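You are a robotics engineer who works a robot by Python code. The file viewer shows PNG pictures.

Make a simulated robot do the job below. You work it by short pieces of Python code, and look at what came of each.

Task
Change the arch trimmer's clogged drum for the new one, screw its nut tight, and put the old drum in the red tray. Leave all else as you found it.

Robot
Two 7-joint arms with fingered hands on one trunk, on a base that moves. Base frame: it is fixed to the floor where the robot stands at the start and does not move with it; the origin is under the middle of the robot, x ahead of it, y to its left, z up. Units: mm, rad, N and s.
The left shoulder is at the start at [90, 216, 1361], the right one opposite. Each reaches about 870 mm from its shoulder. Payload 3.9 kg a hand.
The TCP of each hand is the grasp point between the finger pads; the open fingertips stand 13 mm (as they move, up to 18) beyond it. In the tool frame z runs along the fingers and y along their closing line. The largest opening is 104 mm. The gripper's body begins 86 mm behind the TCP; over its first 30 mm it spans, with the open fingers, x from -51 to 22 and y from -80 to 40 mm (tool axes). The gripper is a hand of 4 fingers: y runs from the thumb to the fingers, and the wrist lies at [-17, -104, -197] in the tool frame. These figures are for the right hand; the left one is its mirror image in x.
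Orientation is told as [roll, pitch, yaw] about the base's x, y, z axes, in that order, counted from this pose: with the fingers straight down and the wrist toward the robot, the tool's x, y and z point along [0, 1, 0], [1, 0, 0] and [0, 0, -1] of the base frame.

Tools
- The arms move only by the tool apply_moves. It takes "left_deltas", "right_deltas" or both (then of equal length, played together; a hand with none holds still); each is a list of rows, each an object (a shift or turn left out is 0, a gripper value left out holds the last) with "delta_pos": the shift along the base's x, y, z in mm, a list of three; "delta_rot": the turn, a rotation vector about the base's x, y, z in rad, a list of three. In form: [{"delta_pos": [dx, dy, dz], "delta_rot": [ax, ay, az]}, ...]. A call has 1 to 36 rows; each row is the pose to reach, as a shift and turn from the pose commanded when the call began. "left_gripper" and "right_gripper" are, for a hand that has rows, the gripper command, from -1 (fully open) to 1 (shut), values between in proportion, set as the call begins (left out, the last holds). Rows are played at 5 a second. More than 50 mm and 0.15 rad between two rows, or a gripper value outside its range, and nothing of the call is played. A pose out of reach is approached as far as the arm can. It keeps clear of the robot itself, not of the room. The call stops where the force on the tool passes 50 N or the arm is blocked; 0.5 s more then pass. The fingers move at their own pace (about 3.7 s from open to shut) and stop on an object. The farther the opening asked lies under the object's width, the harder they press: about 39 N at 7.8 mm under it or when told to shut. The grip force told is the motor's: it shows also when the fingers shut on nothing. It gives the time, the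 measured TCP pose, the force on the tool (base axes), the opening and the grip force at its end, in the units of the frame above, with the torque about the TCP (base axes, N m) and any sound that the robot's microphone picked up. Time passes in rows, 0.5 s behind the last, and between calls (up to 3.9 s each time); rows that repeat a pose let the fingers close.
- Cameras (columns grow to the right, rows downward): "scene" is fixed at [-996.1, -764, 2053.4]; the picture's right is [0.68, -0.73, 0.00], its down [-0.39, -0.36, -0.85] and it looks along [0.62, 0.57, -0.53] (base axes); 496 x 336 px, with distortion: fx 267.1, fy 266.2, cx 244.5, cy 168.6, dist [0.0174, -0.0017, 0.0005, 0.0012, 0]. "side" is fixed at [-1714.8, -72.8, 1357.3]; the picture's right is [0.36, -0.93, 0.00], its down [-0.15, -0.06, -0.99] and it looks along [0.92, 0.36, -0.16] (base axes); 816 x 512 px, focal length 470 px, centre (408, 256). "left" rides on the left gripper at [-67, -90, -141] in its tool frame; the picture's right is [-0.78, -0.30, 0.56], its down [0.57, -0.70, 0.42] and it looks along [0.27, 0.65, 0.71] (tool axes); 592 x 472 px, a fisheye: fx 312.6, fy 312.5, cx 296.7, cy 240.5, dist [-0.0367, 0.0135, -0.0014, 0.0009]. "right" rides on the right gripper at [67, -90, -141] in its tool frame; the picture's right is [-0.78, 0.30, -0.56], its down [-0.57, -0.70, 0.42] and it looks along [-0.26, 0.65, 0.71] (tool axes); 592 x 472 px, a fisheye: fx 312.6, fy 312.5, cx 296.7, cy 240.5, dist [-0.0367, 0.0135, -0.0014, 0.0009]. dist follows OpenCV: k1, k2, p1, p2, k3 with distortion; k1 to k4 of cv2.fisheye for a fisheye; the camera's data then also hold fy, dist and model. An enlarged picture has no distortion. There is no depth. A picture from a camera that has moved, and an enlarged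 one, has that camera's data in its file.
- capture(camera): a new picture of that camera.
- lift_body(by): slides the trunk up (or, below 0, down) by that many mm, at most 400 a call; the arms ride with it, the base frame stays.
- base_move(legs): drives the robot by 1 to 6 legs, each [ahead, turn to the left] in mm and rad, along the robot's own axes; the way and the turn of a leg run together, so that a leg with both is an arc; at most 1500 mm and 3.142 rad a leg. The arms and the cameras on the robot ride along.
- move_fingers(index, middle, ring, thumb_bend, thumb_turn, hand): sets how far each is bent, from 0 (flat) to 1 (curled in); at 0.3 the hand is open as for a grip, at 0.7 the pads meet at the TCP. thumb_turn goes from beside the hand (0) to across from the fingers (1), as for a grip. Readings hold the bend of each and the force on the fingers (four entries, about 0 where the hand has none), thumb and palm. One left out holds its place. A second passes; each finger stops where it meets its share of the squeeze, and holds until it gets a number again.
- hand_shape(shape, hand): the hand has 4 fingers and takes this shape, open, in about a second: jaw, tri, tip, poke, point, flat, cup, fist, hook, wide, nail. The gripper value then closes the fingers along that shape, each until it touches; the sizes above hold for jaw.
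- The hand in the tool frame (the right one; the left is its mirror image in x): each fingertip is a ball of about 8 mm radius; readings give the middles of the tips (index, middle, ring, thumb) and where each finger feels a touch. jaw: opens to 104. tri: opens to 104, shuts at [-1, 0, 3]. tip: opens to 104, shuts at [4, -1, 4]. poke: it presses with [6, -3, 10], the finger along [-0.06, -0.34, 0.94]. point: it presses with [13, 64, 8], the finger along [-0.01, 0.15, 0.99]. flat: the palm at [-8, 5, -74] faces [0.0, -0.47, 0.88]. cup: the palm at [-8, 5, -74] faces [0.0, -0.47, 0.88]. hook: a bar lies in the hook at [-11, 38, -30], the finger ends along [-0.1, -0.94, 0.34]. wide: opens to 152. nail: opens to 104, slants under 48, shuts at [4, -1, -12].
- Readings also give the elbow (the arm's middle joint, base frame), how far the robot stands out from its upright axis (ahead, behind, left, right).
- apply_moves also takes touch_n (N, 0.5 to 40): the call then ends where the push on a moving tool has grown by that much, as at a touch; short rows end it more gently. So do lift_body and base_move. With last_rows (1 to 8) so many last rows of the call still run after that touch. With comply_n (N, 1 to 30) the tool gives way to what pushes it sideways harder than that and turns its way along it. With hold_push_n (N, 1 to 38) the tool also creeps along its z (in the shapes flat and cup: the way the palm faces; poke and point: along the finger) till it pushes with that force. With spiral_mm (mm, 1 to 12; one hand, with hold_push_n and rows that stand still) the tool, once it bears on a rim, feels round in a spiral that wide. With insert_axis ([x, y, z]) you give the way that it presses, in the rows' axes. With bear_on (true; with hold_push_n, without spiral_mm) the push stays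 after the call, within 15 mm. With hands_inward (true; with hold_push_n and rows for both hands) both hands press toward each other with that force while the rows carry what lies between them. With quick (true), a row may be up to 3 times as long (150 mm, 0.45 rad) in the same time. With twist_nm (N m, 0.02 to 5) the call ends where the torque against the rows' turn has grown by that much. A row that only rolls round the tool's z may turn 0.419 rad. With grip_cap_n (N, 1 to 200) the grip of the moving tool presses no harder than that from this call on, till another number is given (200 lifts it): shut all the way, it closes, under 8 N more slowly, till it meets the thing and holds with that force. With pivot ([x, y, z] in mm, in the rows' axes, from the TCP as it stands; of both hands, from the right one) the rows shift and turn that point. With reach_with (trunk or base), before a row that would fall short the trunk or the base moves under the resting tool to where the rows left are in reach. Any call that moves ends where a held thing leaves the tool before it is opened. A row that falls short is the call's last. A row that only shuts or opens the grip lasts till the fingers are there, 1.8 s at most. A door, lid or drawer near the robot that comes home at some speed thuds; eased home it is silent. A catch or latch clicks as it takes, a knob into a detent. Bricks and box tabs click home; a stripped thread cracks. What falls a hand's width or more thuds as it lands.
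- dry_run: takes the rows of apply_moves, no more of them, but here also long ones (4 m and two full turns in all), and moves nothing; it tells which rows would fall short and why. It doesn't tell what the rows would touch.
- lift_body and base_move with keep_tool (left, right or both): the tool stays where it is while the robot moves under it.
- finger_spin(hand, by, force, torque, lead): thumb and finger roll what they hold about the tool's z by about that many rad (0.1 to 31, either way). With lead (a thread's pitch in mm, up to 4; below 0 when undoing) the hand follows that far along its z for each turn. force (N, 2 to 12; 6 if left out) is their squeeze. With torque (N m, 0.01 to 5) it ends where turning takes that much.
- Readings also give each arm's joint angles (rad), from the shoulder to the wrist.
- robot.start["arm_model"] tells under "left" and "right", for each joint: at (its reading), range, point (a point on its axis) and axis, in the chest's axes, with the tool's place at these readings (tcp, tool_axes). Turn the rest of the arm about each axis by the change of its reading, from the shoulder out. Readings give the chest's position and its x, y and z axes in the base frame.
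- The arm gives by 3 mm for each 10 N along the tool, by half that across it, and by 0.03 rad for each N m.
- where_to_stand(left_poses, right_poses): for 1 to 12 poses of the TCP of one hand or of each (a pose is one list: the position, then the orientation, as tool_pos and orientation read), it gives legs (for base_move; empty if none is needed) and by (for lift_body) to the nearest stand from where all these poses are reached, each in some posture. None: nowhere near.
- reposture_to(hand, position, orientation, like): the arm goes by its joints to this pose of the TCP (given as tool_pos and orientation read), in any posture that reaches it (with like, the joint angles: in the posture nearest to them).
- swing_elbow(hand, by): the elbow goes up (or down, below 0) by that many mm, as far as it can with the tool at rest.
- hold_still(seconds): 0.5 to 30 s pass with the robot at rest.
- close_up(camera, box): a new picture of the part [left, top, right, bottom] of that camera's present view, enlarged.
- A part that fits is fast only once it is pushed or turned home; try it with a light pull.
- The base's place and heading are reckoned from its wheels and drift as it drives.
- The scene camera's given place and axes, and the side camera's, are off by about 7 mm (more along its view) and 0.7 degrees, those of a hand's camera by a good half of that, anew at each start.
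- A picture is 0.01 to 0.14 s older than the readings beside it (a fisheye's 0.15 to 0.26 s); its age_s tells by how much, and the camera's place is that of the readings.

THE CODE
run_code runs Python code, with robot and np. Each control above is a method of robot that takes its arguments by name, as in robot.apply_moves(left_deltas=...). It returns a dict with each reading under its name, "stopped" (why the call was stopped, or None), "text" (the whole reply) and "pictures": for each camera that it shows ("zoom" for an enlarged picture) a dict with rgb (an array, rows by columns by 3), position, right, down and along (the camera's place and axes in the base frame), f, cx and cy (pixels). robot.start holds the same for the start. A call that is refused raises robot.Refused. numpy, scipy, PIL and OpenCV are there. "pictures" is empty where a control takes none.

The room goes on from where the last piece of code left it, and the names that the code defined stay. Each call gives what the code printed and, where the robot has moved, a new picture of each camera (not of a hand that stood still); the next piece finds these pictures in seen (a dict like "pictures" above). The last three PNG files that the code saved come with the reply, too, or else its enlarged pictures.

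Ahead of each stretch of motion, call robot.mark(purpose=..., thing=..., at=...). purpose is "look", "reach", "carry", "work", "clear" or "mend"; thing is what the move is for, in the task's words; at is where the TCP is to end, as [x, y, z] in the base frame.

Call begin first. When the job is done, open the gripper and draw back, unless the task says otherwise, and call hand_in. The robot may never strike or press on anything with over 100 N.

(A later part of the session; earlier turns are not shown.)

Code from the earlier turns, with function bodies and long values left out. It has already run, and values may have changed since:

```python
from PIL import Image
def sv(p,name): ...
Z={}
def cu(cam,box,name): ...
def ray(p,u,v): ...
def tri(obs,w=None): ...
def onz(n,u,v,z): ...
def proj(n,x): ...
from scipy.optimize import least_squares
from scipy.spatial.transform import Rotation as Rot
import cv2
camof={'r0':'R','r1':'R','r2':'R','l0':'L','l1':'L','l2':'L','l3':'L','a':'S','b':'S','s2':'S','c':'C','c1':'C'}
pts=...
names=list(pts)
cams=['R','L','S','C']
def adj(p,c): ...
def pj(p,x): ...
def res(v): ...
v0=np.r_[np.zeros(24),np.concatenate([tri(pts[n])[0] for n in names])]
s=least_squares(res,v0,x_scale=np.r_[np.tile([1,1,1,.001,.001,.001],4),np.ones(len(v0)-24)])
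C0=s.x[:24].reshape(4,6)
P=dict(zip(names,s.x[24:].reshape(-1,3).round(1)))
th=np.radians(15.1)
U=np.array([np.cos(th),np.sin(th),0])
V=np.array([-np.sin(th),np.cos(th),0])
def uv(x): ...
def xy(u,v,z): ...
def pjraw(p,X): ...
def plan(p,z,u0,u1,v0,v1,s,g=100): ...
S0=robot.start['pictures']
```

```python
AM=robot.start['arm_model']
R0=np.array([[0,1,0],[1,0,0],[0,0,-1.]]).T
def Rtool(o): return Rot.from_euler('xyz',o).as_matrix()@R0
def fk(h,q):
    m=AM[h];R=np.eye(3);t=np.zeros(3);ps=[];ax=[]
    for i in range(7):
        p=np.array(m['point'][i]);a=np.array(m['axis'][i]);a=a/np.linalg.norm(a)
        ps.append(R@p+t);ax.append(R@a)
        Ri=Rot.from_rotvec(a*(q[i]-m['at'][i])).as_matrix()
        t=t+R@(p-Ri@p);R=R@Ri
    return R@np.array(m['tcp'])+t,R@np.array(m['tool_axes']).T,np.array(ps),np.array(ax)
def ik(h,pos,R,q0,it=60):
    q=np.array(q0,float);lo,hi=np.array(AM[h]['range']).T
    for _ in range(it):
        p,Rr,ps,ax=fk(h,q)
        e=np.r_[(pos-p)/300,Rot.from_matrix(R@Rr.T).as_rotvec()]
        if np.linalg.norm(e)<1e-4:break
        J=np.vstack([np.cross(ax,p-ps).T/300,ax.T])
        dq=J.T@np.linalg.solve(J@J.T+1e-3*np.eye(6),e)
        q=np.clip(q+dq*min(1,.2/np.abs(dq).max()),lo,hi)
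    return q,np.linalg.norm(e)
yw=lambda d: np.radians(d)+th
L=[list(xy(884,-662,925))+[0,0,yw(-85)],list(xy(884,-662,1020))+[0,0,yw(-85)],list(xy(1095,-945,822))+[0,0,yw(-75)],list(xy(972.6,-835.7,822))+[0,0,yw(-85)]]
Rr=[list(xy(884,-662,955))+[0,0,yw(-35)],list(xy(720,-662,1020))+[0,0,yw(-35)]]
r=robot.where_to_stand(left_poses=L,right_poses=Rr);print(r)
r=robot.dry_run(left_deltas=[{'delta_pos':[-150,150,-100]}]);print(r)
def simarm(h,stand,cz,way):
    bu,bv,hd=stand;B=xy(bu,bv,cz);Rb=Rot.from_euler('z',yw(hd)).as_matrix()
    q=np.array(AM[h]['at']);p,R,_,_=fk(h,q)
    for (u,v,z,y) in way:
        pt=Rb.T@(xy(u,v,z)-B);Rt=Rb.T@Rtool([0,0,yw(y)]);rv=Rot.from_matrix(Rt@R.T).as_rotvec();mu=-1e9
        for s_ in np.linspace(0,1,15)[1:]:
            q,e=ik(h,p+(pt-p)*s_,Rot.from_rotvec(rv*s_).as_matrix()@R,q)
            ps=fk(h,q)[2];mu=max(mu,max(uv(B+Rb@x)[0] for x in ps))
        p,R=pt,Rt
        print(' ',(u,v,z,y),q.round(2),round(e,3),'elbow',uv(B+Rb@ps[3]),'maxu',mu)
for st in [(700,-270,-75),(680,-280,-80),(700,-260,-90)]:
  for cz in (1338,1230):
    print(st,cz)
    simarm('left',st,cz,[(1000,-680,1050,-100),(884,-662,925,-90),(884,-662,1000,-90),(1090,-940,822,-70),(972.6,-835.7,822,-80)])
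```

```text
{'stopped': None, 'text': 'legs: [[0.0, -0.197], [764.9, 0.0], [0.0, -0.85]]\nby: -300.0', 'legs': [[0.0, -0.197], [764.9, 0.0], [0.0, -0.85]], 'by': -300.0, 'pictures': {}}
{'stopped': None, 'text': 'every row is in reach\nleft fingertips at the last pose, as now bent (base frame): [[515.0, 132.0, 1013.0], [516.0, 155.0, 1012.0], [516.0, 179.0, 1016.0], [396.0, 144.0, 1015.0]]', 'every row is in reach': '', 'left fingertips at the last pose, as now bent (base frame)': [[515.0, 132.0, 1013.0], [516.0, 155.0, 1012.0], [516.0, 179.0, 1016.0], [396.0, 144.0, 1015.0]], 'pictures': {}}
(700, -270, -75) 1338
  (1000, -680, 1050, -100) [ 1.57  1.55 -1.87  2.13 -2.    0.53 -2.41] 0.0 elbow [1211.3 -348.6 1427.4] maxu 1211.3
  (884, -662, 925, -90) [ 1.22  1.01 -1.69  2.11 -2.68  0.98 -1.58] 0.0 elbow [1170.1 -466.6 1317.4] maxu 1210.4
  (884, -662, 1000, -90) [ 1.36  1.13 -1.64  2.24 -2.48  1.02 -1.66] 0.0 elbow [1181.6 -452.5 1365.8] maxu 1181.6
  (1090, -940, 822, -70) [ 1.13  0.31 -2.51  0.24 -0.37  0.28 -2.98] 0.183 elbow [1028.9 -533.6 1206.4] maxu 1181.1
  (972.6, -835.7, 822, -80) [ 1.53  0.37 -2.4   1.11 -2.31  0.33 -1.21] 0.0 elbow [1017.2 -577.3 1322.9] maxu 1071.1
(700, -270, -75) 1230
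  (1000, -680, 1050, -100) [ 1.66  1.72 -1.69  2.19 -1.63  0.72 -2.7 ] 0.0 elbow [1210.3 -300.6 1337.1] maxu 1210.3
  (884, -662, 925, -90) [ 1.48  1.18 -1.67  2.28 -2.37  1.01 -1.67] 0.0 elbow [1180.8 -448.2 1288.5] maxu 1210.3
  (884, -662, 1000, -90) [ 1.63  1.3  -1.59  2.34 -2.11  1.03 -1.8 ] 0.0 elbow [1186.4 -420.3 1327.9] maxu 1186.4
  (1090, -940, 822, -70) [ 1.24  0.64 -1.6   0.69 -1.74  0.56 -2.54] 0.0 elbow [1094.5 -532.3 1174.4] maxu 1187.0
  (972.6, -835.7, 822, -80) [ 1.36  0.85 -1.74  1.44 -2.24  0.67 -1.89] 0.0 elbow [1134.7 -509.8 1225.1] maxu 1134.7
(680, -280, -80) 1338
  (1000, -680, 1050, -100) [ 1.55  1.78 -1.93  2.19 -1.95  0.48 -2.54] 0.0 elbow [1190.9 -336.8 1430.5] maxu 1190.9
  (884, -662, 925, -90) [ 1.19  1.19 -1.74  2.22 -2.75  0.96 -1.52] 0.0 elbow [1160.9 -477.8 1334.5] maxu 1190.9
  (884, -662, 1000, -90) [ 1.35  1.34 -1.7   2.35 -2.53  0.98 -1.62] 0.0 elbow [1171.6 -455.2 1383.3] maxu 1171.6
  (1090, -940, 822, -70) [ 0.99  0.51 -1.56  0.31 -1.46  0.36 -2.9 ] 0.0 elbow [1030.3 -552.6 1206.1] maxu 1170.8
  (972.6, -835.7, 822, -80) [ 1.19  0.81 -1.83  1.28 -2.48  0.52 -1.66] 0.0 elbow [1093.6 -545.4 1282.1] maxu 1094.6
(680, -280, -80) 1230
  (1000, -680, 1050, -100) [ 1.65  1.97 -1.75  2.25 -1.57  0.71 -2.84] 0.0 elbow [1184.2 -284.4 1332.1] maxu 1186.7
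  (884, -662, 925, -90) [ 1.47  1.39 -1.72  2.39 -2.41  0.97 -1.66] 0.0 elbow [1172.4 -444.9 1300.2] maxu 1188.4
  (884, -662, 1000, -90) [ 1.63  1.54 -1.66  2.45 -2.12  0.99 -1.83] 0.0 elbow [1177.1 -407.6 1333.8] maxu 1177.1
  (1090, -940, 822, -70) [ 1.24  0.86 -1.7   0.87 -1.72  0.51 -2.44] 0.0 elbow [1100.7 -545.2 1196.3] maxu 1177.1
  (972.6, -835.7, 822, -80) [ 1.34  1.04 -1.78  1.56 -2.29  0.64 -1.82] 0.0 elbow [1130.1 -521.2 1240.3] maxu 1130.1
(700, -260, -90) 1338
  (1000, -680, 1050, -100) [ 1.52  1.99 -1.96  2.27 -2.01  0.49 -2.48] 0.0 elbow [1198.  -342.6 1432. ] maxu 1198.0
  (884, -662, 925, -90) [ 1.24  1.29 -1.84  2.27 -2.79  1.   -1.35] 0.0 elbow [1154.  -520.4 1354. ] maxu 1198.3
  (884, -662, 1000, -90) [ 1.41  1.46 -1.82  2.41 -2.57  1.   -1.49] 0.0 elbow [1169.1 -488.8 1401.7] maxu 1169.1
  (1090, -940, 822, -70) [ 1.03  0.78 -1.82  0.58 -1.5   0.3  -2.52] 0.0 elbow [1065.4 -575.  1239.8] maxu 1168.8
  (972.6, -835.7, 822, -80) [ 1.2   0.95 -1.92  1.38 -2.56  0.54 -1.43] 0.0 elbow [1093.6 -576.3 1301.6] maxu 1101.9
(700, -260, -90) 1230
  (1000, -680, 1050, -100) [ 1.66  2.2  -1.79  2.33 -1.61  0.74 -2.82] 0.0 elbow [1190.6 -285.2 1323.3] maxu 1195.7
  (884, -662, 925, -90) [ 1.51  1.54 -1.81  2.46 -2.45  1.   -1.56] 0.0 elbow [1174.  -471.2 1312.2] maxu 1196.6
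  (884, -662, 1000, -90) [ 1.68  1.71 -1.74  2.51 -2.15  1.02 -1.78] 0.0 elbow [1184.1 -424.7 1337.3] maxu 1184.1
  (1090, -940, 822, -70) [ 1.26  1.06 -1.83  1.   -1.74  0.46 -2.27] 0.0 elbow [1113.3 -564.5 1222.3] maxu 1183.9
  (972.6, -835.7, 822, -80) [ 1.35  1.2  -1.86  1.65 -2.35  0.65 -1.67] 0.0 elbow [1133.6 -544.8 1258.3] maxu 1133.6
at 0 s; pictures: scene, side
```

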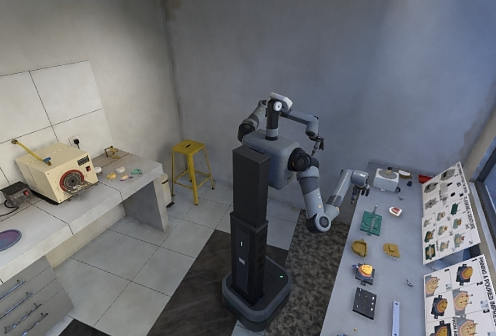

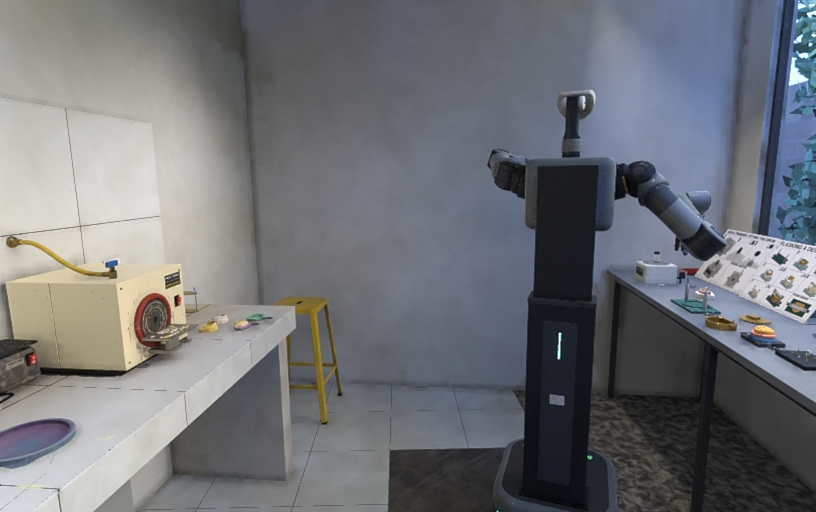

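```python
Z['side0']=adj(S0['side'],C0[2])
o,d=ray(Z['side0'],710,380);t=(-540-o@V)/(d@V);print('mid leg',uv(o+t*d))
o,d=ray(Z['side0'],614,330);t=(-540-o@V)/(d@V);print('end leg',uv(o+t*d))
for st in [(590,-300,-80),(590,-290,-70),(600,-270,-75)]:
  for cz in (1280,1220):
    print(st,cz)
    simarm('left',st,cz,[(1030,-720,1010,-110),(884,-662,925,-110),(884,-662,990,-110),(1085,-935,822,-60),(972.6,-835.7,822,-80),(884,-662,990,-110)])
    simarm('right',st,cz,[(884,-662,1000,-45),(884,-662,955,-45),(730,-662,1000,-45)])
```

```text
mid leg [  47.3 -540.   614.9]
end leg [1095.4 -540.   456.2]
(590, -300, -80) 1280
  (1030, -720, 1010, -110) [-0.11  1.3   0.06  1.75 -1.56  0.98 -3.  ] 0.63 elbow [1098.8 -291.3 1201.3] maxu 1133.3
  (884, -662, 925, -110) [ 0.42  1.67 -0.92  2.19 -2.06  0.46 -2.74] 0.0 elbow [1112.9 -337.4 1300.9] maxu 1129.7
  (884, -662, 990, -110) [ 0.49  1.85 -0.87  2.28 -1.79  0.47 -2.85] 0.0 elbow [1104.7 -321.6 1351. ] maxu 1112.6
  (1085, -935, 822, -60) [ 0.83  0.78 -0.9   0.67 -2.19  0.63 -2.62] 0.0 elbow [1012.7 -525.8 1160.9] maxu 1113.0
  (972.6, -835.7, 822, -80) [ 0.61  1.08 -0.97  1.42 -2.32  0.64 -2.45] 0.0 elbow [1073.2 -441.1 1174.2] maxu 1077.7
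  (884, -662, 990, -110) [ 0.54  1.85 -0.91  2.28 -1.79  0.47 -2.85] 0.0 elbow [1104.6 -322.2 1352.2] maxu 1113.0
  (884, -662, 1000, -45) [ 0.24 -0.4  -0.97  1.66 -0.3  -1.52  0.4 ] 0.0 elbow [ 531.2 -452.1 1033.5] maxu 821.6
  (884, -662, 955, -45) [ 0.2  -0.34 -1.    1.61 -0.3  -1.41  0.44] 0.0 elbow [ 515.1 -447.4 1023.9] maxu 821.6
  (730, -662, 1000, -45) [-0.01 -0.09 -0.93  2.2  -0.24 -1.63  0.21] 0.0 elbow [ 434.1 -413.3  994.2] maxu 810.6
(590, -300, -80) 1220
  (1030, -720, 1010, -110) [ 0.93  1.94 -1.29  1.86 -0.88  0.6  -3.  ] 0.842 elbow [1097.1 -309.8 1315.5] maxu 1131.9
  (884, -662, 925, -110) [ 1.5   1.84 -1.95  2.28 -1.89  0.41 -2.78] 0.0 elbow [1101.1 -336.9 1310.6] maxu 1128.3
  (884, -662, 990, -110) [ 1.6   1.99 -1.88  2.34 -1.61  0.55 -3.  ] 0.003 elbow [1094.1 -295.9 1317.1] maxu 1100.7
  (1085, -935, 822, -60) [ 1.26  0.97 -1.81  0.85 -1.62  0.49 -2.4 ] 0.0 elbow [1032.  -547.5 1201.8] maxu 1100.4
  (972.6, -835.7, 822, -80) [ 1.38  1.22 -1.9   1.55 -2.15  0.45 -2.02] 0.0 elbow [1068.5 -501.2 1254.9] maxu 1075.3
  (884, -662, 990, -110) [ 1.73  2.   -2.02  2.34 -1.63  0.56 -3.  ] 0.005 elbow [1094.4 -295.  1314.8] maxu 1099.0
  (884, -662, 1000, -45) [ 0.43 -0.4  -0.94  1.72 -0.2  -1.68  0.46] 0.0 elbow [ 542.6 -490.4  989.7] maxu 821.6
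  (884, -662, 955, -45) [ 0.36 -0.34 -0.99  1.69 -0.2  -1.58  0.49] 0.0 elbow [ 523.  -484.   975.7] maxu 821.6
  (730, -662, 1000, -45) [ 0.18 -0.11 -0.91  2.26 -0.16 -1.84  0.28] 0.0 elbow [ 451.8 -462.9  942.8] maxu 810.6
(590, -290, -70) 1280
  (1030, -720, 1010, -110) [ 0.44  1.27 -0.48  1.63 -1.55  0.95 -3.  ] 0.607 elbow [1107.4 -291.2 1209. ] maxu 1138.8
  (884, -662, 925, -110) [ 1.24  1.41 -1.69  2.06 -2.04  0.42 -2.66] 0.0 elbow [1111.8 -349.  1315.9] maxu 1135.6
  (884, -662, 990, -110) [ 1.36  1.54 -1.67  2.14 -1.81  0.49 -2.82] 0.0 elbow [1111.2 -323.1 1346.5] maxu 1112.0
  (1085, -935, 822, -60) [ 1.11  0.32 -2.19  0.03 -0.65  0.47 -3.  ] 0.05 elbow [ 936.7 -526.3 1149. ] maxu 1110.8
  (972.6, -835.7, 822, -80) [ 1.59  0.6  -2.39  1.17 -1.99  0.16 -1.74] 0.0 elbow [ 986.1 -542.4 1305. ] maxu 1057.5
  (884, -662, 990, -110) [ 2.24  1.13 -2.57  2.15 -2.26  0.13 -1.92] 0.032 elbow [1032.  -410.6 1475.4] maxu 1046.2
  (884, -662, 1000, -45) [ 0.13 -0.4  -0.82  1.76 -0.43 -1.53  0.32] 0.0 elbow [ 547.9 -433.  1027. ] maxu 821.6
  (884, -662, 955, -45) [ 0.08 -0.34 -0.84  1.71 -0.42 -1.41  0.35] 0.0 elbow [ 529.9 -428.3 1017.8] maxu 821.6
  (730, -662, 1000, -45) [-0.15 -0.14 -0.8   2.29 -0.34 -1.62  0.11] 0.0 elbow [ 454.2 -391.4  996.6] maxu 810.6
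(590, -290, -70) 1220
  (1030, -720, 1010, -110) [ 0.47  1.27 -0.35  1.67 -1.56  1.1  -3.  ] 0.553 elbow [1109.4 -294.5 1157.4] maxu 1140.2
  (884, -662, 925, -110) [ 1.01  1.52 -1.29  2.14 -1.84  0.59 -2.87] 0.0 elbow [1116.6 -308.7 1249.6] maxu 1136.8
  (884, -662, 990, -110) [ 1.1   1.62 -1.22  2.19 -1.65  0.68 -2.95] 0.0 elbow [1113.7 -291.7 1276.9] maxu 1116.5
  (1085, -935, 822, -60) [ 1.14  0.55 -1.23  0.43 -1.89  0.64 -2.74] 0.0 elbow [ 988.7 -521.4 1140.3] maxu 1115.3
  (972.6, -835.7, 822, -80) [ 1.07  0.97 -1.36  1.35 -2.11  0.64 -2.44] 0.0 elbow [1073.  -439.  1168.7] maxu 1077.2
  (884, -662, 990, -110) [ 1.16  1.63 -1.29  2.19 -1.64  0.66 -2.94] 0.0 elbow [1112.8 -293.  1282.3] maxu 1114.5
  (884, -662, 1000, -45) [ 0.31 -0.4  -0.8   1.82 -0.35 -1.71  0.36] 0.0 elbow [ 564.2 -468.4  978.6] maxu 821.6
  (884, -662, 955, -45) [ 0.23 -0.34 -0.84  1.8  -0.34 -1.6   0.39] 0.0 elbow [ 542.2 -461.2  965. ] maxu 821.6
  (730, -662, 1000, -45) [ 0.04 -0.16 -0.79  2.35 -0.31 -1.85  0.16] 0.0 elbow [ 479.2 -437.8  939.3] maxu 810.6
(600, -270, -75) 1280
  (1030, -720, 1010, -110) [ 0.33  1.31 -0.38  1.65 -1.55  0.93 -3.  ] 0.573 elbow [1117.7 -291.6 1213.7] maxu 1145.8
  (884, -662, 925, -110) [ 1.04  1.48 -1.48  2.07 -2.06  0.48 -2.66] 0.0 elbow [1121.8 -345.1 1301.7] maxu 1142.7
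  (884, -662, 990, -110) [ 1.15  1.6  -1.45  2.16 -1.85  0.55 -2.78] 0.0 elbow [1121.7 -322.6 1333.4] maxu 1122.3
  (1085, -935, 822, -60) [ 1.09  0.34 -1.11  0.03 -1.68  0.48 -3.  ] 0.181 elbow [ 924.7 -547.3 1170.8] maxu 1121.5
  (972.6, -835.7, 822, -80) [ 1.01  0.93 -1.43  1.21 -2.16  0.53 -2.36] 0.0 elbow [1062.8 -459.  1208.1] maxu 1069.1
  (884, -662, 990, -110) [ 1.15  1.6  -1.45  2.16 -1.85  0.55 -2.78] 0.0 elbow [1121.6 -322.8 1333.9] maxu 1121.6
  (884, -662, 1000, -45) [ 0.21 -0.4  -0.82  1.71 -0.34 -1.51  0.3 ] 0.0 elbow [ 550.9 -423.9 1031. ] maxu 821.6
  (884, -662, 955, -45) [ 0.16 -0.35 -0.84  1.66 -0.34 -1.4   0.33] 0.0 elbow [ 534.3 -418.2 1021.5] maxu 821.6
  (730, -662, 1000, -45) [-0.06 -0.14 -0.77  2.22 -0.25 -1.63  0.08] 0.0 elbow [ 463.5 -383.   996.2] maxu 810.6
(600, -270, -75) 1220
  (1030, -720, 1010, -110) [ 0.35  1.32 -0.24  1.68 -1.56  1.08 -3.  ] 0.522 elbow [1119.2 -294.5 1160.6] maxu 1146.9
  (884, -662, 925, -110) [ 0.8   1.56 -1.07  2.15 -1.87  0.63 -2.84] 0.0 elbow [1125.6 -310.3 1239.5] maxu 1143.6
  (884, -662, 990, -110) [ 0.88  1.66 -1.    2.2  -1.67  0.71 -2.91] 0.0 elbow [1123.1 -295.7 1269.9] maxu 1125.5
  (1085, -935, 822, -60) [ 1.07  0.63 -1.06  0.5  -2.04  0.68 -2.7 ] 0.0 elbow [1000.6 -517.  1134.7] maxu 1124.5
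  (972.6, -835.7, 822, -80) [ 0.91  1.01 -1.16  1.37 -2.18  0.71 -2.47] 0.0 elbow [1080.1 -431.6 1148.4] maxu 1082.0
  (884, -662, 990, -110) [ 0.92  1.67 -1.05  2.2  -1.67  0.7  -2.9 ] 0.0 elbow [1122.6 -296.6 1273.8] maxu 1124.2
  (884, -662, 1000, -45) [ 0.37 -0.4  -0.8   1.76 -0.26 -1.68  0.35] 0.0 elbow [ 564.  -458.2  984.6] maxu 821.6
  (884, -662, 955, -45) [ 0.3  -0.34 -0.84  1.74 -0.26 -1.57  0.37] 0.0 elbow [ 543.9 -450.   970.7] maxu 821.6
  (730, -662, 1000, -45) [ 0.11 -0.17 -0.75  2.28 -0.21 -1.84  0.14] 0.0 elbow [ 483.5 -427.6  942.5] maxu 810.6
at 0 s; pictures: none, as the robot has not moved
```

```python
def torob(stand,cz,u,v,z,y):
    bu,bv,hd=stand;B=xy(bu,bv,cz);Rb=Rot.from_euler('z',yw(hd)).as_matrix()
    return Rb.T@(xy(u,v,z)-B),Rb.T@Rtool([0,0,yw(y)]),B,Rb
def simarm(h,stand,cz,way,q0=None):
    q=np.array(AM[h]['at'])
    if q0 is not None:
        pt,Rt,_,_=torob(stand,cz,*way[0]);q,e=ik(h,pt,Rt,q0)
    p,R,_,_=fk(h,q)
    for w in way:
        pt,Rt,B,Rb=torob(stand,cz,*w);rv=Rot.from_matrix(Rt@R.T).as_rotvec();mu=-1e9
        for s_ in np.linspace(0,1,15)[1:]:
            q,e=ik(h,p+(pt-p)*s_,Rot.from_rotvec(rv*s_).as_matrix()@R,q)
            ps=fk(h,q)[2];mu=max(mu,max(uv(B+Rb@x)[0] for x in ps))
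        p,R=pt,Rt
        print(' ',w,q.round(2),round(e,3),'elbow',uv(B+Rb@ps[3]),ps[3].round(),'maxu',mu)
for st in [(690,-290,-85),(720,-280,-90)]:
  for cz in (1338,1260):
    print(st,cz)
    simarm('left',st,cz,[(1030,-720,1010,-100),(884,-662,925,-100),(884,-662,990,-100),(1085,-935,822,-65),(972.6,-835.7,822,-80),(884,-662,990,-100)],[0.2,0.4,-0.4,1.9,0,-1.4,0])
    simarm('right',st,cz,[(884,-662,1000,-45),(884,-662,955,-45),(730,-662,1000,-45)])
```

```text
(690, -290, -85) 1338
  (1030, -720, 1010, -100) [-0.2   0.39  0.04  2.29  0.49 -1.42 -0.06] 0.0 elbow [1025.6 -299.7 1070.9] [  39.  334. -267.] maxu 1064.6
  (884, -662, 925, -100) [-0.48  0.2  -0.45  2.3  -0.06 -1.15  0.09] 0.0 elbow [ 947.2 -219.3 1073.5] [ -48.  262. -265.] maxu 1054.2
  (884, -662, 990, -100) [-0.42  0.2  -0.44  2.46 -0.05 -1.36  0.1 ] 0.0 elbow [ 949.4 -237.5 1066.7] [ -30.  263. -271.] maxu 949.4
  (1085, -935, 822, -65) [ 0.49  0.18 -0.01  0.87 -0.11 -0.77  0.54] 0.0 elbow [ 970.5 -507.5 1101.8] [ 241.  260. -236.] maxu 1070.0
  (972.6, -835.7, 822, -80) [ 0.06  0.07 -0.16  1.48 -0.12 -0.91  0.33] 0.0 elbow [ 937.8 -386.2 1051.6] [ 117.  238. -286.] maxu 1063.4
  (884, -662, 990, -100) [-0.42  0.17 -0.44  2.45 -0.06 -1.37  0.08] 0.0 elbow [ 940.6 -237.2 1065.9] [ -31.  254. -272.] maxu 972.2
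  (884, -662, 1000, -45) [-0.21 -0.4  -0.94  1.82 -0.43 -1.34 -0.01] 0.0 elbow [ 606.3 -336.3 1082.8] [  39.  -87. -255.] maxu 821.6
  (884, -662, 955, -45) [-0.23 -0.35 -0.92  1.75 -0.41 -1.22  0.02] 0.0 elbow [ 593.2 -332.1 1077. ] [  34. -100. -261.] maxu 821.6
  (730, -662, 1000, -45) [-0.36 -0.17 -0.77  2.27 -0.21 -1.45 -0.26] 0.0 elbow [ 538.  -297.2 1065.9] [  -6. -152. -272.] maxu 810.6
(690, -290, -85) 1260
  (1030, -720, 1010, -100) [-0.04  0.36  0.14  2.39  0.54 -1.69 -0.02] 0.0 elbow [1026.8 -346.9  990.5] [  86.  331. -269.] maxu 1064.6
  (884, -662, 925, -100) [-0.38  0.26 -0.45  2.49 -0.02 -1.4   0.16] 0.0 elbow [ 967.1 -244.6  988.9] [ -21.  280. -271.] maxu 1054.2
  (884, -662, 990, -100) [-0.34 -0.4  -0.41  2.51 -0.34 -1.67 -0.38] 0.027 elbow [ 789.2 -299.2 1002.6] [  18.   98. -257.] maxu 967.4
  (1085, -935, 822, -65) [ 0.54 -0.04  0.37  1.13 -0.31 -0.98  0.22] 0.0 elbow [ 917.1 -516.5 1024.1] [ 245.  206. -236.] maxu 1070.1
  (972.6, -835.7, 822, -80) [ 0.14 -0.31  0.17  1.68 -0.28 -1.1  -0.07] 0.0 elbow [ 838.7 -411.5  989.3] [ 134.  138. -271.] maxu 1063.4
  (884, -662, 990, -100) [-0.34 -0.4  -0.41  2.51 -0.34 -1.67 -0.38] 0.027 elbow [ 789.2 -299.2 1002.6] [  18.   98. -257.] maxu 972.2
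  (884, -662, 1000, -45) [-0.   -0.4  -0.96  1.93 -0.36 -1.6   0.09] 0.0 elbow [ 610.3 -383.4 1003.4] [  86.  -88. -257.] maxu 821.6
  (884, -662, 955, -45) [-0.05 -0.33 -0.97  1.89 -0.35 -1.48  0.11] 0.0 elbow [ 590.4 -372.9  993.9] [  74. -106. -266.] maxu 821.6
  (730, -662, 1000, -45) [-0.17 -0.18 -0.79  2.38 -0.21 -1.73 -0.15] 0.0 elbow [ 544.7 -348.6  979.8] [  46. -150. -280.] maxu 810.6
(720, -280, -90) 1338
  (1030, -720, 1010, -100) [-0.26  0.36  0.05  2.35  0.43 -1.41  0.  ] 0.0 elbow [1046.8 -298.1 1071.2] [  18.  327. -267.] maxu 1064.6
  (884, -662, 925, -100) [-0.51  0.18 -0.46  2.3  -0.15 -1.13  0.17] 0.0 elbow [ 972.8 -222.5 1076.3] [ -57.  253. -262.] maxu 1054.2
  (884, -662, 990, -100) [-0.45  0.17 -0.47  2.46 -0.14 -1.35  0.17] 0.0 elbow [ 972.4 -240.2 1069. ] [ -40.  252. -269.] maxu 973.0
  (1085, -935, 822, -65) [ 0.42  0.19  0.03  0.97 -0.16 -0.81  0.58] 0.0 elbow [ 986.6 -501.3 1090.6] [ 221.  267. -247.] maxu 1070.0
  (972.6, -835.7, 822, -80) [ 0.02  0.06 -0.14  1.51 -0.17 -0.92  0.4 ] 0.0 elbow [ 956.5 -385.  1049.8] [ 105.  236. -288.] maxu 1063.4
  (884, -662, 990, -100) [-0.46  0.13 -0.47  2.46 -0.15 -1.35  0.13] 0.0 elbow [ 962.4 -238.9 1068.5] [ -41.  242. -269.] maxu 972.2
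  (884, -662, 1000, -45) [-0.22 -0.4  -0.94  1.84 -0.38 -1.36 -0.1 ] 0.0 elbow [ 632.5 -318.8 1082.7] [  39.  -87. -255.] maxu 821.6
  (884, -662, 955, -45) [-0.23 -0.35 -0.92  1.77 -0.35 -1.24 -0.08] 0.0 elbow [ 619.9 -313.2 1077.1] [  33. -100. -261.] maxu 821.6
  (730, -662, 1000, -45) [-0.32 -0.2  -0.72  2.25 -0.14 -1.49 -0.36] 0.0 elbow [ 574.3 -286.9 1064.6] [   7. -146. -273.] maxu 810.6
(720, -280, -90) 1260
  (1030, -720, 1010, -100) [-0.1   0.34  0.15  2.45  0.48 -1.69  0.02] 0.0 elbow [1044.6 -347.6  987.8] [  68.  325. -272.] maxu 1064.6
  (884, -662, 925, -100) [-0.44  0.13 -0.47  2.49 -0.15 -1.4   0.14] 0.0 elbow [ 962.8 -245.   988.3] [ -35.  243. -272.] maxu 1054.2
  (884, -662, 990, -100) [-0.39 -0.4  -0.46  2.51 -0.41 -1.62 -0.31] 0.044 elbow [ 815.8 -285.6 1006.2] [   6.   96. -254.] maxu 962.6
  (1085, -935, 822, -65) [ 0.48 -0.04  0.39  1.21 -0.33 -1.01  0.27] 0.0 elbow [ 929.8 -511.3 1014.9] [ 231.  210. -245.] maxu 1070.1
  (972.6, -835.7, 822, -80) [ 0.1  -0.31  0.17  1.71 -0.32 -1.1  -0.01] 0.0 elbow [ 857.9 -404.6  987.3] [ 125.  138. -273.] maxu 1063.4
  (884, -662, 990, -100) [-0.39 -0.4  -0.46  2.51 -0.41 -1.62 -0.31] 0.044 elbow [ 815.8 -285.6 1006.2] [   6.   96. -254.] maxu 972.2
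  (884, -662, 1000, -45) [-0.01 -0.4  -0.96  1.94 -0.31 -1.61  0.01] 0.0 elbow [ 632.4 -365.7 1003.4] [  86.  -88. -257.] maxu 821.6
  (884, -662, 955, -45) [-0.06 -0.33 -0.96  1.9  -0.29 -1.48  0.03] 0.0 elbow [ 613.5 -353.4  993.9] [  73. -106. -266.] maxu 821.6
  (730, -662, 1000, -45) [-0.13 -0.21 -0.74  2.36 -0.13 -1.75 -0.24] 0.0 elbow [ 576.5 -336.9  980.9] [  57. -144. -279.] maxu 810.6
at 0 s; pictures: none, as the robot has not moved
```

```python
q,e=ik('left',np.array([450,110,1060-1338.5]),Rtool([0,0,-0.2]),[0.0,0.35,-0.55,2.3,0,-1.5,0.2]);print(q,e,fk('left',q)[2][3])
robot.mark(purpose='reach',thing='arch trimmer',at=[450,110,1060])
r=robot.reposture_to(hand='left',position=[450,110,1060],orientation=[0,0,-0.2],like=[float(x) for x in q]);print(r['text']);last=r
```

```text
[ 0.00902538  0.22149526 -0.52695146  2.3619329  -0.04131186 -1.65275967
  0.38391529] 7.899434428082123e-05 [  98.34723542  272.00876346 -285.06905599]
time: 3.8
left_tool_pos: [449.7, 110.4, 1060.5]
left_orientation: [0.001, -0.003, -0.205]
left_force: [0.1, 0.3, 0.0]
left_wrist_torque: [0.01, -0.01, 0.0]
left_grip_width: 103.9
left_finger_force: 0.0
left_shape: jaw
left_bend: [0.3, 0.3, 0.3, 0.3, 0.98]
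left_finger forces: [0.0, 0.0, 0.0, 0.1, 0.1, 0.1]
left_fingertips: [[-11.9, 58.5, 2.6], [11.1, 60.4, 3.6], [35.5, 61.1, 0.6], [0.2, -59.8, 1.9]]
left_joint angles: [0.007, 0.222, -0.527, 2.365, -0.042, -1.649, 0.379]
left_elbow: [96.6, 271.2, 1052.8]
right_tool_pos: [361.1, -415.4, 1064.2]
right_orientation: [0.001, 0.0, 0.0]
right_force: [0.2, -0.7, -0.2]
right_wrist_torque: [0.03, 0.0, 0.03]
right_grip_width: 103.9
right_finger_force: 0.0
right_shape: jaw
right_bend: [0.3, 0.3, 0.3, 0.3, 0.98]
right_finger forces: [0.0, 0.0, 0.1, 0.0, 0.1, 0.0]
right_fingertips: [[12.7, 58.7, 2.6], [-11.5, 59.4, 4.4], [-34.5, 59.8, 0.4], [-0.5, -60.3, 0.6]]
right_joint angles: [-0.625, 0.653, 0.459, 2.506, 0.808, -1.29, 0.148]
right_elbow: [-76.0, -399.6, 1154.2]
trunk travel left (down, up): [-791.0, 149.0]
robot x, y, heading: [1.9, -5.7, -0.004]
stands out: [530.0, 235.0, 343.0, 474.0]
chest position: [-0.3, -0.9, 1338.2]
chest axes: [[1.0, 0.0, -0.0001], [0.0, 1.0, 0.0001], [0.0001, -0.0001, 1.0]]
at 4 s; pictures: scene, left, side
```

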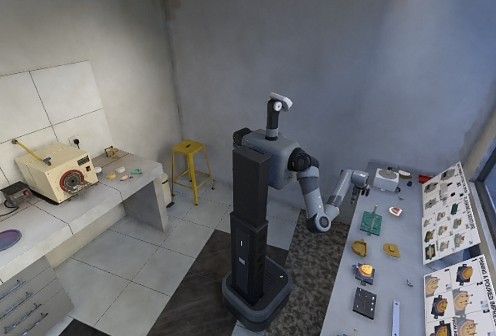

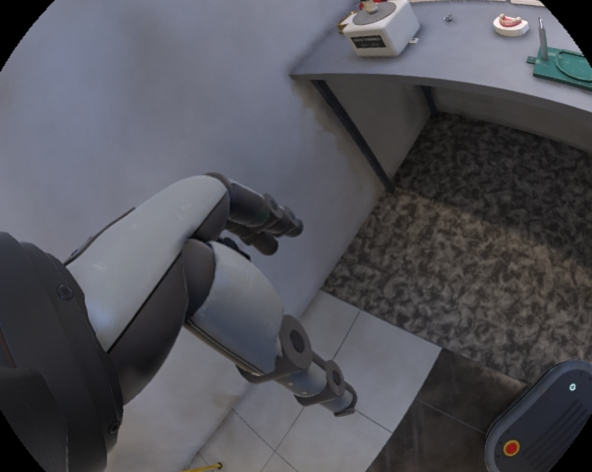

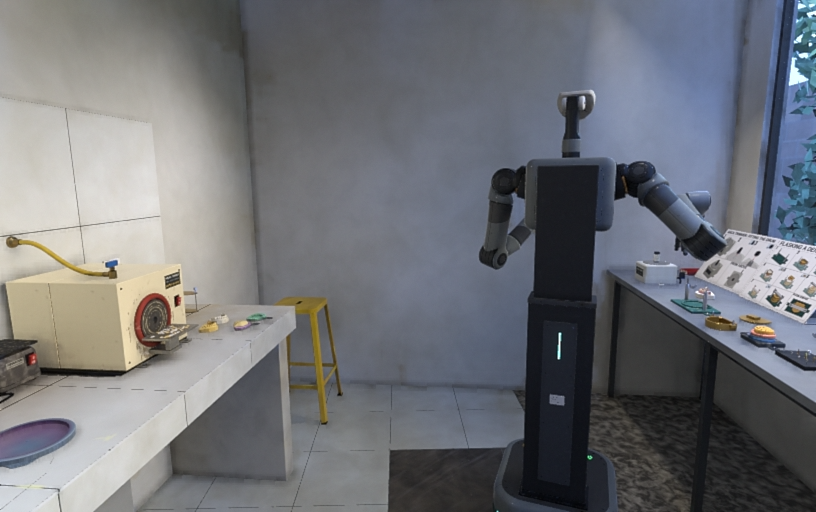

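```python
def drive(legs,p0,n=20):
    x,y,h=p0;out=[]
    for L_,a in legs:
        for i in range(n):
            h+=a/n/2;x+=L_/n*np.cos(h);y+=L_/n*np.sin(h);h+=a/n/2;out.append((x,y,h))
    return np.array(out)
G=xy(710,-260,0);H=yw(-88)
def lg(v): return [[v[0],v[1]],[250*abs(H-v[1]),H-v[1]]]
s=least_squares(lambda v:drive(lg(v),(0,0,0))[-1,:2]-G[:2],[450,.3]);legs=[[float(a),float(b)] for a,b in lg(s.x)];print(legs)
T=drive(legs,(0,0,0))
ext={}
for nm,(a,b) in dict(lh=(535,150),le=(130,345),rh=(440,-440),re=(-76,-474),bf=(250,230),bb=(-235,230)).items():
    X=np.c_[T[:,0]+a*np.cos(T[:,2])-b*np.sin(T[:,2]),T[:,1]+a*np.sin(T[:,2])+b*np.cos(T[:,2]),0*T[:,0]]
    ext[nm]=(X@U).max();print(nm,(X@U).max().round(),(X@V).min().round(),(X@V).max().round())
assert max(ext.values())<1140
robot.mark(purpose='reach',thing='arch trimmer',at=[float(x) for x in xy(836,-706,1060)])
r=robot.base_move(legs=legs);print(r['text']);last=r
```

```text
[[424.0194893523242, 0.4232763429596135], [423.90534191586994, -1.6956213676634797]]
lh 1128.0 -789.0 211.0
le 1069.0 -378.0 339.0
rh 925.0 -748.0 -386.0
re 421.0 -511.0 -201.0
bf 1001.0 -502.0 245.0
bb 932.0 -17.0 274.0
time: 10.9
left_tool_pos: [992.3, -459.9, 1059.5]
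left_orientation: [0.002, -0.002, -1.465]
left_force: [-0.3, 0.9, 0.2]
left_wrist_torque: [-0.02, 0.0, 0.0]
left_grip_width: 103.9
left_finger_force: 0.0
left_shape: jaw
left_bend: [0.3, 0.3, 0.3, 0.3, 0.98]
left_finger forces: [0.0, 0.0, 0.1, 0.0, 0.0, 0.1]
left_fingertips: [[-11.9, 58.5, 2.6], [11.1, 60.4, 3.6], [35.5, 61.1, 0.6], [0.2, -59.8, 1.9]]
left_joint angles: [0.005, 0.222, -0.525, 2.363, -0.042, -1.649, 0.379]
left_elbow: [1038.4, -74.0, 1051.1]
right_tool_pos: [464.6, -534.3, 1063.8]
right_orientation: [-0.002, 0.001, -1.261]
right_force: [0.8, 0.4, -0.1]
right_wrist_torque: [-0.01, -0.04, -0.02]
right_grip_width: 103.9
right_finger_force: 0.1
right_shape: jaw
right_bend: [0.3, 0.3, 0.3, 0.3, 0.98]
right_finger forces: [0.1, 0.1, 0.0, 0.0, 0.0, 0.1]
right_fingertips: [[12.7, 58.7, 2.6], [-11.5, 59.4, 4.4], [-34.5, 59.8, 0.4], [-0.5, -60.3, 0.6]]
right_joint angles: [-0.625, 0.653, 0.457, 2.508, 0.808, -1.288, 0.148]
right_elbow: [347.4, -112.7, 1152.9]
trunk travel left (down, up): [-791.0, 149.0]
robot x, y, heading: [748.6, -62.4, -1.263]
stands out: [530.0, 240.0, 343.0, 474.0]
chest position: [750.0, -65.3, 1338.6]
chest axes: [[0.3035, -0.9528, -0.0001], [0.9528, 0.3035, 0.0002], [-0.0001, -0.0002, 1.0]]
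cut short: leg 2
at 11 s; pictures: scene, right, left, side
```

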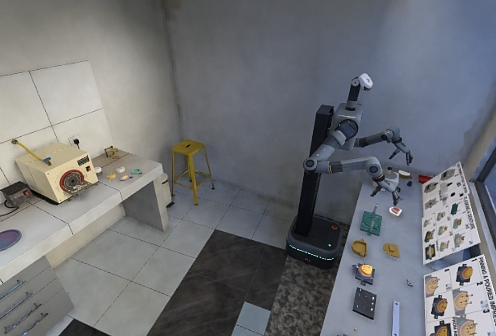

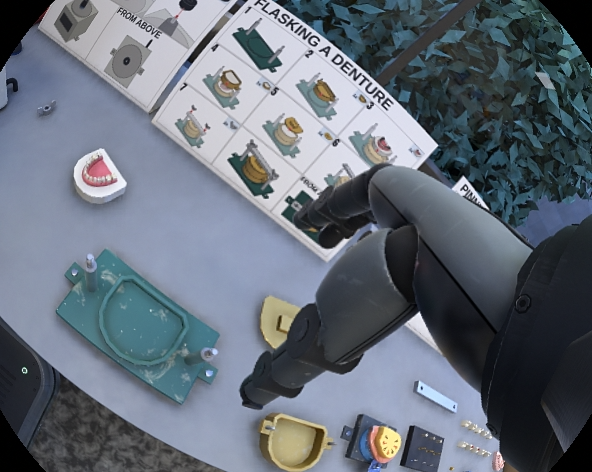

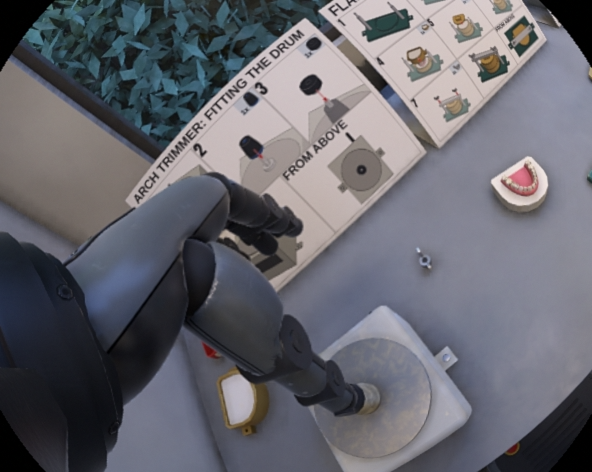

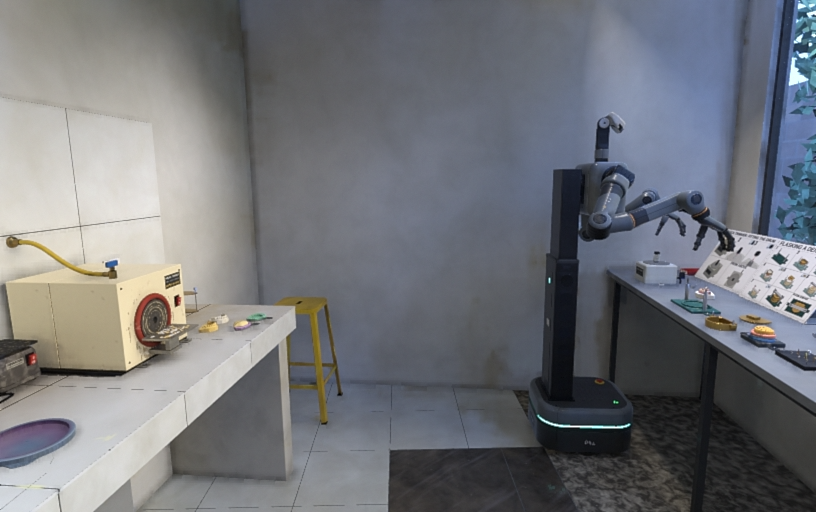

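```python
print(last['stopped'],last.get('cut short'))
def cu(cam,box,name,show=True):
    r=robot.close_up(camera=cam,box=[int(b) for b in box]); p=r['pictures']['zoom']; Z[name]=p; p['cam']=cam
    if cam in('left','right'): p['tp']=np.array(last[cam+'_tool_pos']);p['to']=np.array(last[cam+'_orientation']);p['tips']=np.array(last[cam+'_fingertips'])
    if show: sv(p,name+'.png')
    return p
cu('left',[390,235,490,385],'A_l1')
cu('left',[280,20,400,170],'A_l2')
cu('right',[10,70,170,150],'A_r1')
```

```text
None leg 2
at 11 s; pictures: A_l1.png, A_l2.png, A_r1.png
```

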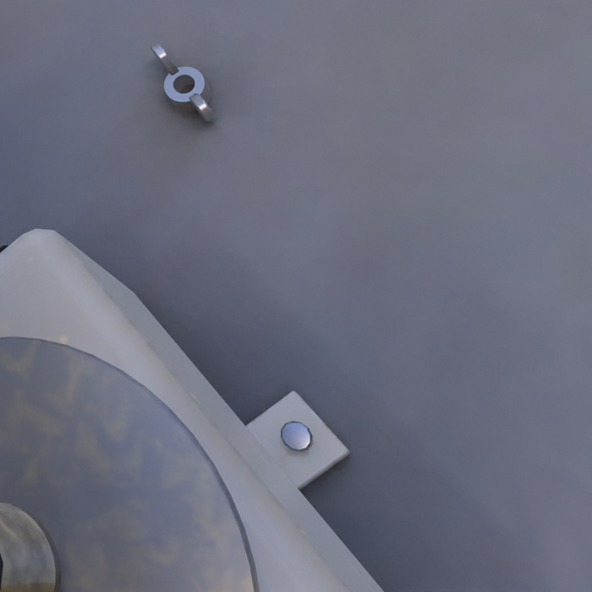

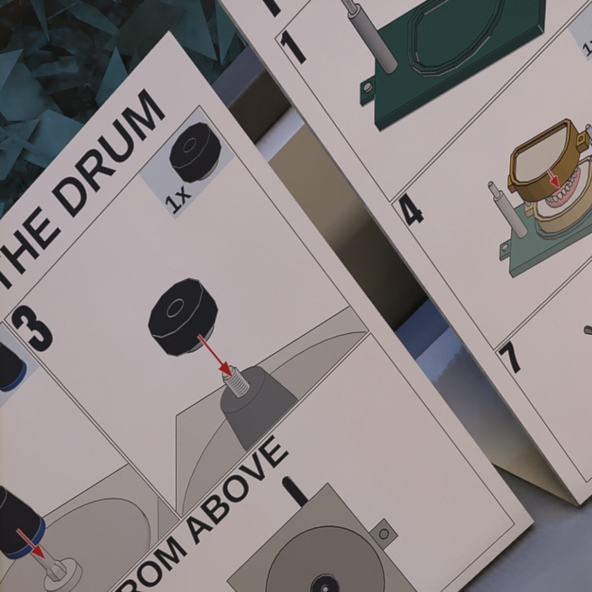

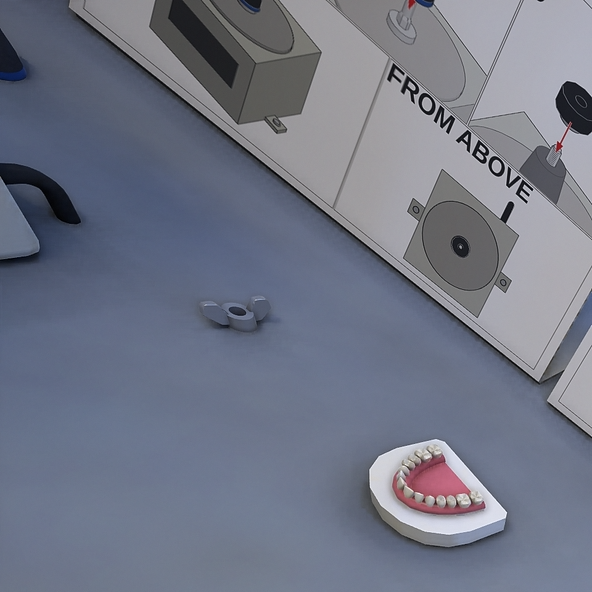

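```python
print('wing',uv(tri([('A_l1',184,84),('A_r1',236,311)])[0]),tri([('A_l1',184,84),('A_r1',236,311)])[1],uv(P['wing']))
print('bolt',uv(onz('A_l1',296,436,804)),uv(P['bolt']))
print('BR',uv(tri([('A_l2',534,522),('A_r1',538,381)])[0]),uv(P['cardBR']))
from scipy.interpolate import PchipInterpolator
CMD={}
def sync(h): CMD[h]=(np.array(last[h+'_tool_pos'],float),Rot.from_euler('xyz',last[h+'_orientation']))
sync('left');sync('right')
def path(h,way,n=None,step=35,rstep=.11):
    p0,r0=CMD[h];K=[np.zeros(6)]
    for w in way:
        Rw=Rot.from_euler('z',yw(w[3])) if np.isscalar(w[3]) else w[3]
        K.append(np.r_[xy(*w[:3])-p0,(Rw*r0.inv()).as_rotvec()])
    K=np.array(K);D=np.diff(K,axis=0)
    c=np.r_[0,np.cumsum(np.maximum(np.linalg.norm(D[:,:3],axis=1)/step,np.linalg.norm(D[:,3:],axis=1)/rstep)+1e-6)]
    if n is None:n=max(1,int(np.ceil(c[-1]*1.15)))
    t=np.arange(1,n+1)/n;t=.6*t+.4*(3*t**2-2*t**3)
    X=PchipInterpolator(c,K)(t*c[-1])
    return [{'delta_pos':[float(a) for a in x[:3]],'delta_rot':[float(a) for a in x[3:]]} for x in X],(p0+K[-1,:3],Rw)
def rep(r,hs=('left','right')):
    print('t',r.get('time'),'stopped:',r['stopped'])
    for h in hs:
        o=r[h+'_orientation']
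        print(h,uv(r[h+'_tool_pos']),o[:2],round(np.degrees(o[2]-th),1),'F',r[h+'_force'],'T',r[h+'_wrist_torque'],'w',r[h+'_grip_width'],'gf',r[h+'_finger_force'],r[h+'_finger forces'],'\n   tips',r[h+'_fingertips'],'elbow',uv(r[h+'_elbow']),'q',r[h+'_joint angles'])
    std=set(robot.start)
    print({k:v for k,v in r.items() if k not in std},r['chest position'])
def go(left=None,right=None,dry=False,step=35,n=None,**kw):
    global last
    W={h:w for h,w in(('left',left),('right',right)) if w}
    if n is None:n=max(len(path(h,w,step=step)[0]) for h,w in W.items())
    A={};E={}
    for h,w in W.items():A[h+'_deltas'],E[h]=path(h,w,n,step=step)
    if dry:
        print(n,robot.dry_run(**A)['text']);return
    r=robot.apply_moves(**A,**kw);last=r
    for h in W:
        if r['stopped'] or 'hold_push_n' in kw or 'comply_n' in kw:sync(h)
        else:CMD[h]=E[h]
    rep(r,list(W));return r
def mark(p,t,*a): robot.mark(purpose=p,thing=t,at=[round(float(x),1) for x in xy(*a)])
go(left=[(1025,-690,1010,-100)],right=[(835,-662,1010,-50)],dry=True)
go(right=[(835,-662,1010,-50),(884,-662,955,-50)],left=[(1025,-690,1010,-100),(1025,-690,1010.1,-100)],dry=True)
go(left=[(1085,-935,900,-65),(1085,-935,822,-65)],dry=True)
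```

```text
wing [ 741.9 -786.4  807.9] [3.5, 3.5] [ 741.4 -783.1  806.8]
bolt [ 804.  -662.2  804. ] [ 803.  -661.1  803.9]
BR [ 603.9 -927.2  802.8] [ 604.6 -925.4  801.3]
18 right hand would fall short: row 2, 3, 4, 5, 6, 7, 8, 9, 10, 11, 12, 13, 14, 15, 16, 17, 18 (row 2: joint 1, 4 at its end (1 is at the shoulder); short by 21.0 mm and 0.017 rad; the last pose is in reach with the trunk moved by 50.0 mm; with reach_with the robot looks for a place from which the rows are in reach)
left fingertips at the last pose, as now bent (base frame): [[1163.0, -459.0, 1007.0], [1186.0, -458.0, 1006.0], [1210.0, -456.0, 1010.0], [1164.0, -339.0, 1009.0]]
right fingertips at the last pose, as now bent (base frame): [[1034.0, -446.0, 1008.0], [1021.0, -465.0, 1007.0], [1007.0, -485.0, 1010.0], [929.0, -387.0, 1009.0]]
20 right hand would fall short: row 2, 3, 4, 5, 6, 7, 8, 9, 10, 11, 12, 13, 14, 15, 16, 17, 18, 19, 20 (row 2: joint 1, 4 at its end (1 is at the shoulder); short by 30.0 mm and 0.052 rad; another posture of the arm reaches the last pose; with reach_with the robot looks for a place from which the rows are in reach)
left fingertips at the last pose, as now bent (base frame): [[1163.0, -459.0, 1007.0], [1186.0, -458.0, 1006.0], [1210.0, -456.0, 1010.0], [1164.0, -339.0, 1009.0]]
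right fingertips at the last pose, as now bent (base frame): [[1081.0, -433.0, 953.0], [1068.0, -452.0, 952.0], [1055.0, -472.0, 955.0], [976.0, -375.0, 954.0]]
15 every row is in reach
left fingertips at the last pose, as now bent (base frame): [[1320.0, -673.0, 819.0], [1338.0, -659.0, 818.0], [1357.0, -643.0, 822.0], [1253.0, -574.0, 821.0]]
at 11 s; pictures: scene, side
```

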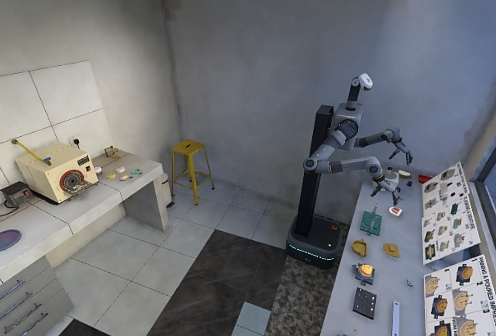

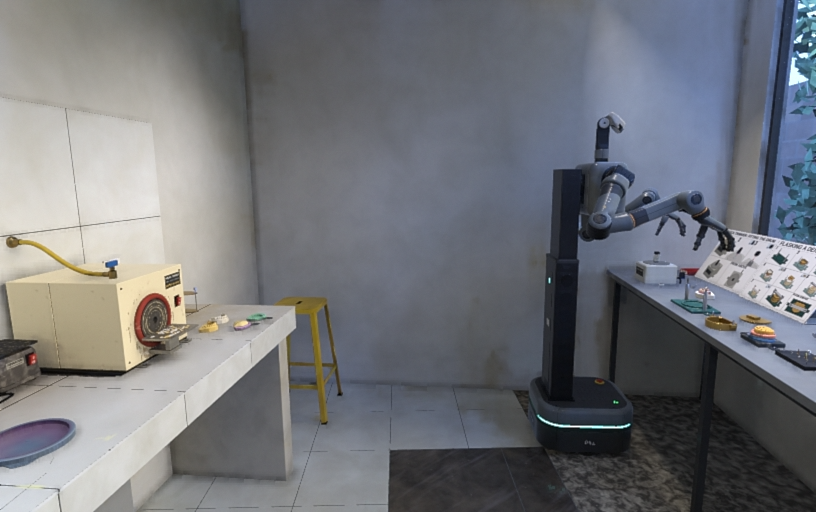

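```python
for y in(-50,-35):
    go(right=[(400,-745,1035,-83),(600,-760,1015,-68),(835,-665,1005,y),(884,-662,955,y)],left=[(1025,-690,1010,-100),(1025,-690,1010.1,-100)],dry=True)
simarm('right',(707,-258,-87.4),1338,[(400,-745,1035,-83),(600,-760,1015,-68),(835,-665,1005,-45),(884,-662,955,-45)])
```

```text
22 every row is in reach
left fingertips at the last pose, as now bent (base frame): [[1163.0, -459.0, 1007.0], [1186.0, -458.0, 1006.0], [1210.0, -456.0, 1010.0], [1164.0, -339.0, 1009.0]]
right fingertips at the last pose, as now bent (base frame): [[1081.0, -433.0, 953.0], [1068.0, -452.0, 952.0], [1055.0, -472.0, 955.0], [976.0, -375.0, 954.0]]
22 every row is in reach
left fingertips at the last pose, as now bent (base frame): [[1163.0, -459.0, 1007.0], [1186.0, -458.0, 1006.0], [1210.0, -456.0, 1010.0], [1164.0, -339.0, 1009.0]]
right fingertips at the last pose, as now bent (base frame): [[1085.0, -418.0, 953.0], [1078.0, -440.0, 951.0], [1070.0, -462.0, 955.0], [969.0, -389.0, 954.0]]
  (400, -745, 1035, -83) [-0.2   0.75 -0.    2.3   0.56 -1.3   0.36] 0.0 elbow [ 289.4 -319.1 1126.3] [  42. -420. -212.] maxu 556.9
  (600, -760, 1015, -68) [ 0.13  0.59 -0.53  2.22  0.31 -1.36  0.48] 0.0 elbow [ 344.4 -408.7 1094.7] [ 134. -369. -243.] maxu 557.7
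  (835, -665, 1005, -45) [ 0.36  0.24 -1.04  2.05  0.14 -1.41  0.52] 0.0 elbow [ 456.  -463.2 1075.8] [ 194. -260. -262.] maxu 772.6
  (884, -662, 955, -45) [ 0.38  0.14 -1.12  1.82  0.06 -1.27  0.59] 0.0 elbow [ 488.1 -462.9 1073.7] [ 195. -228. -264.] maxu 821.6
at 11 s; pictures: scene, side
```

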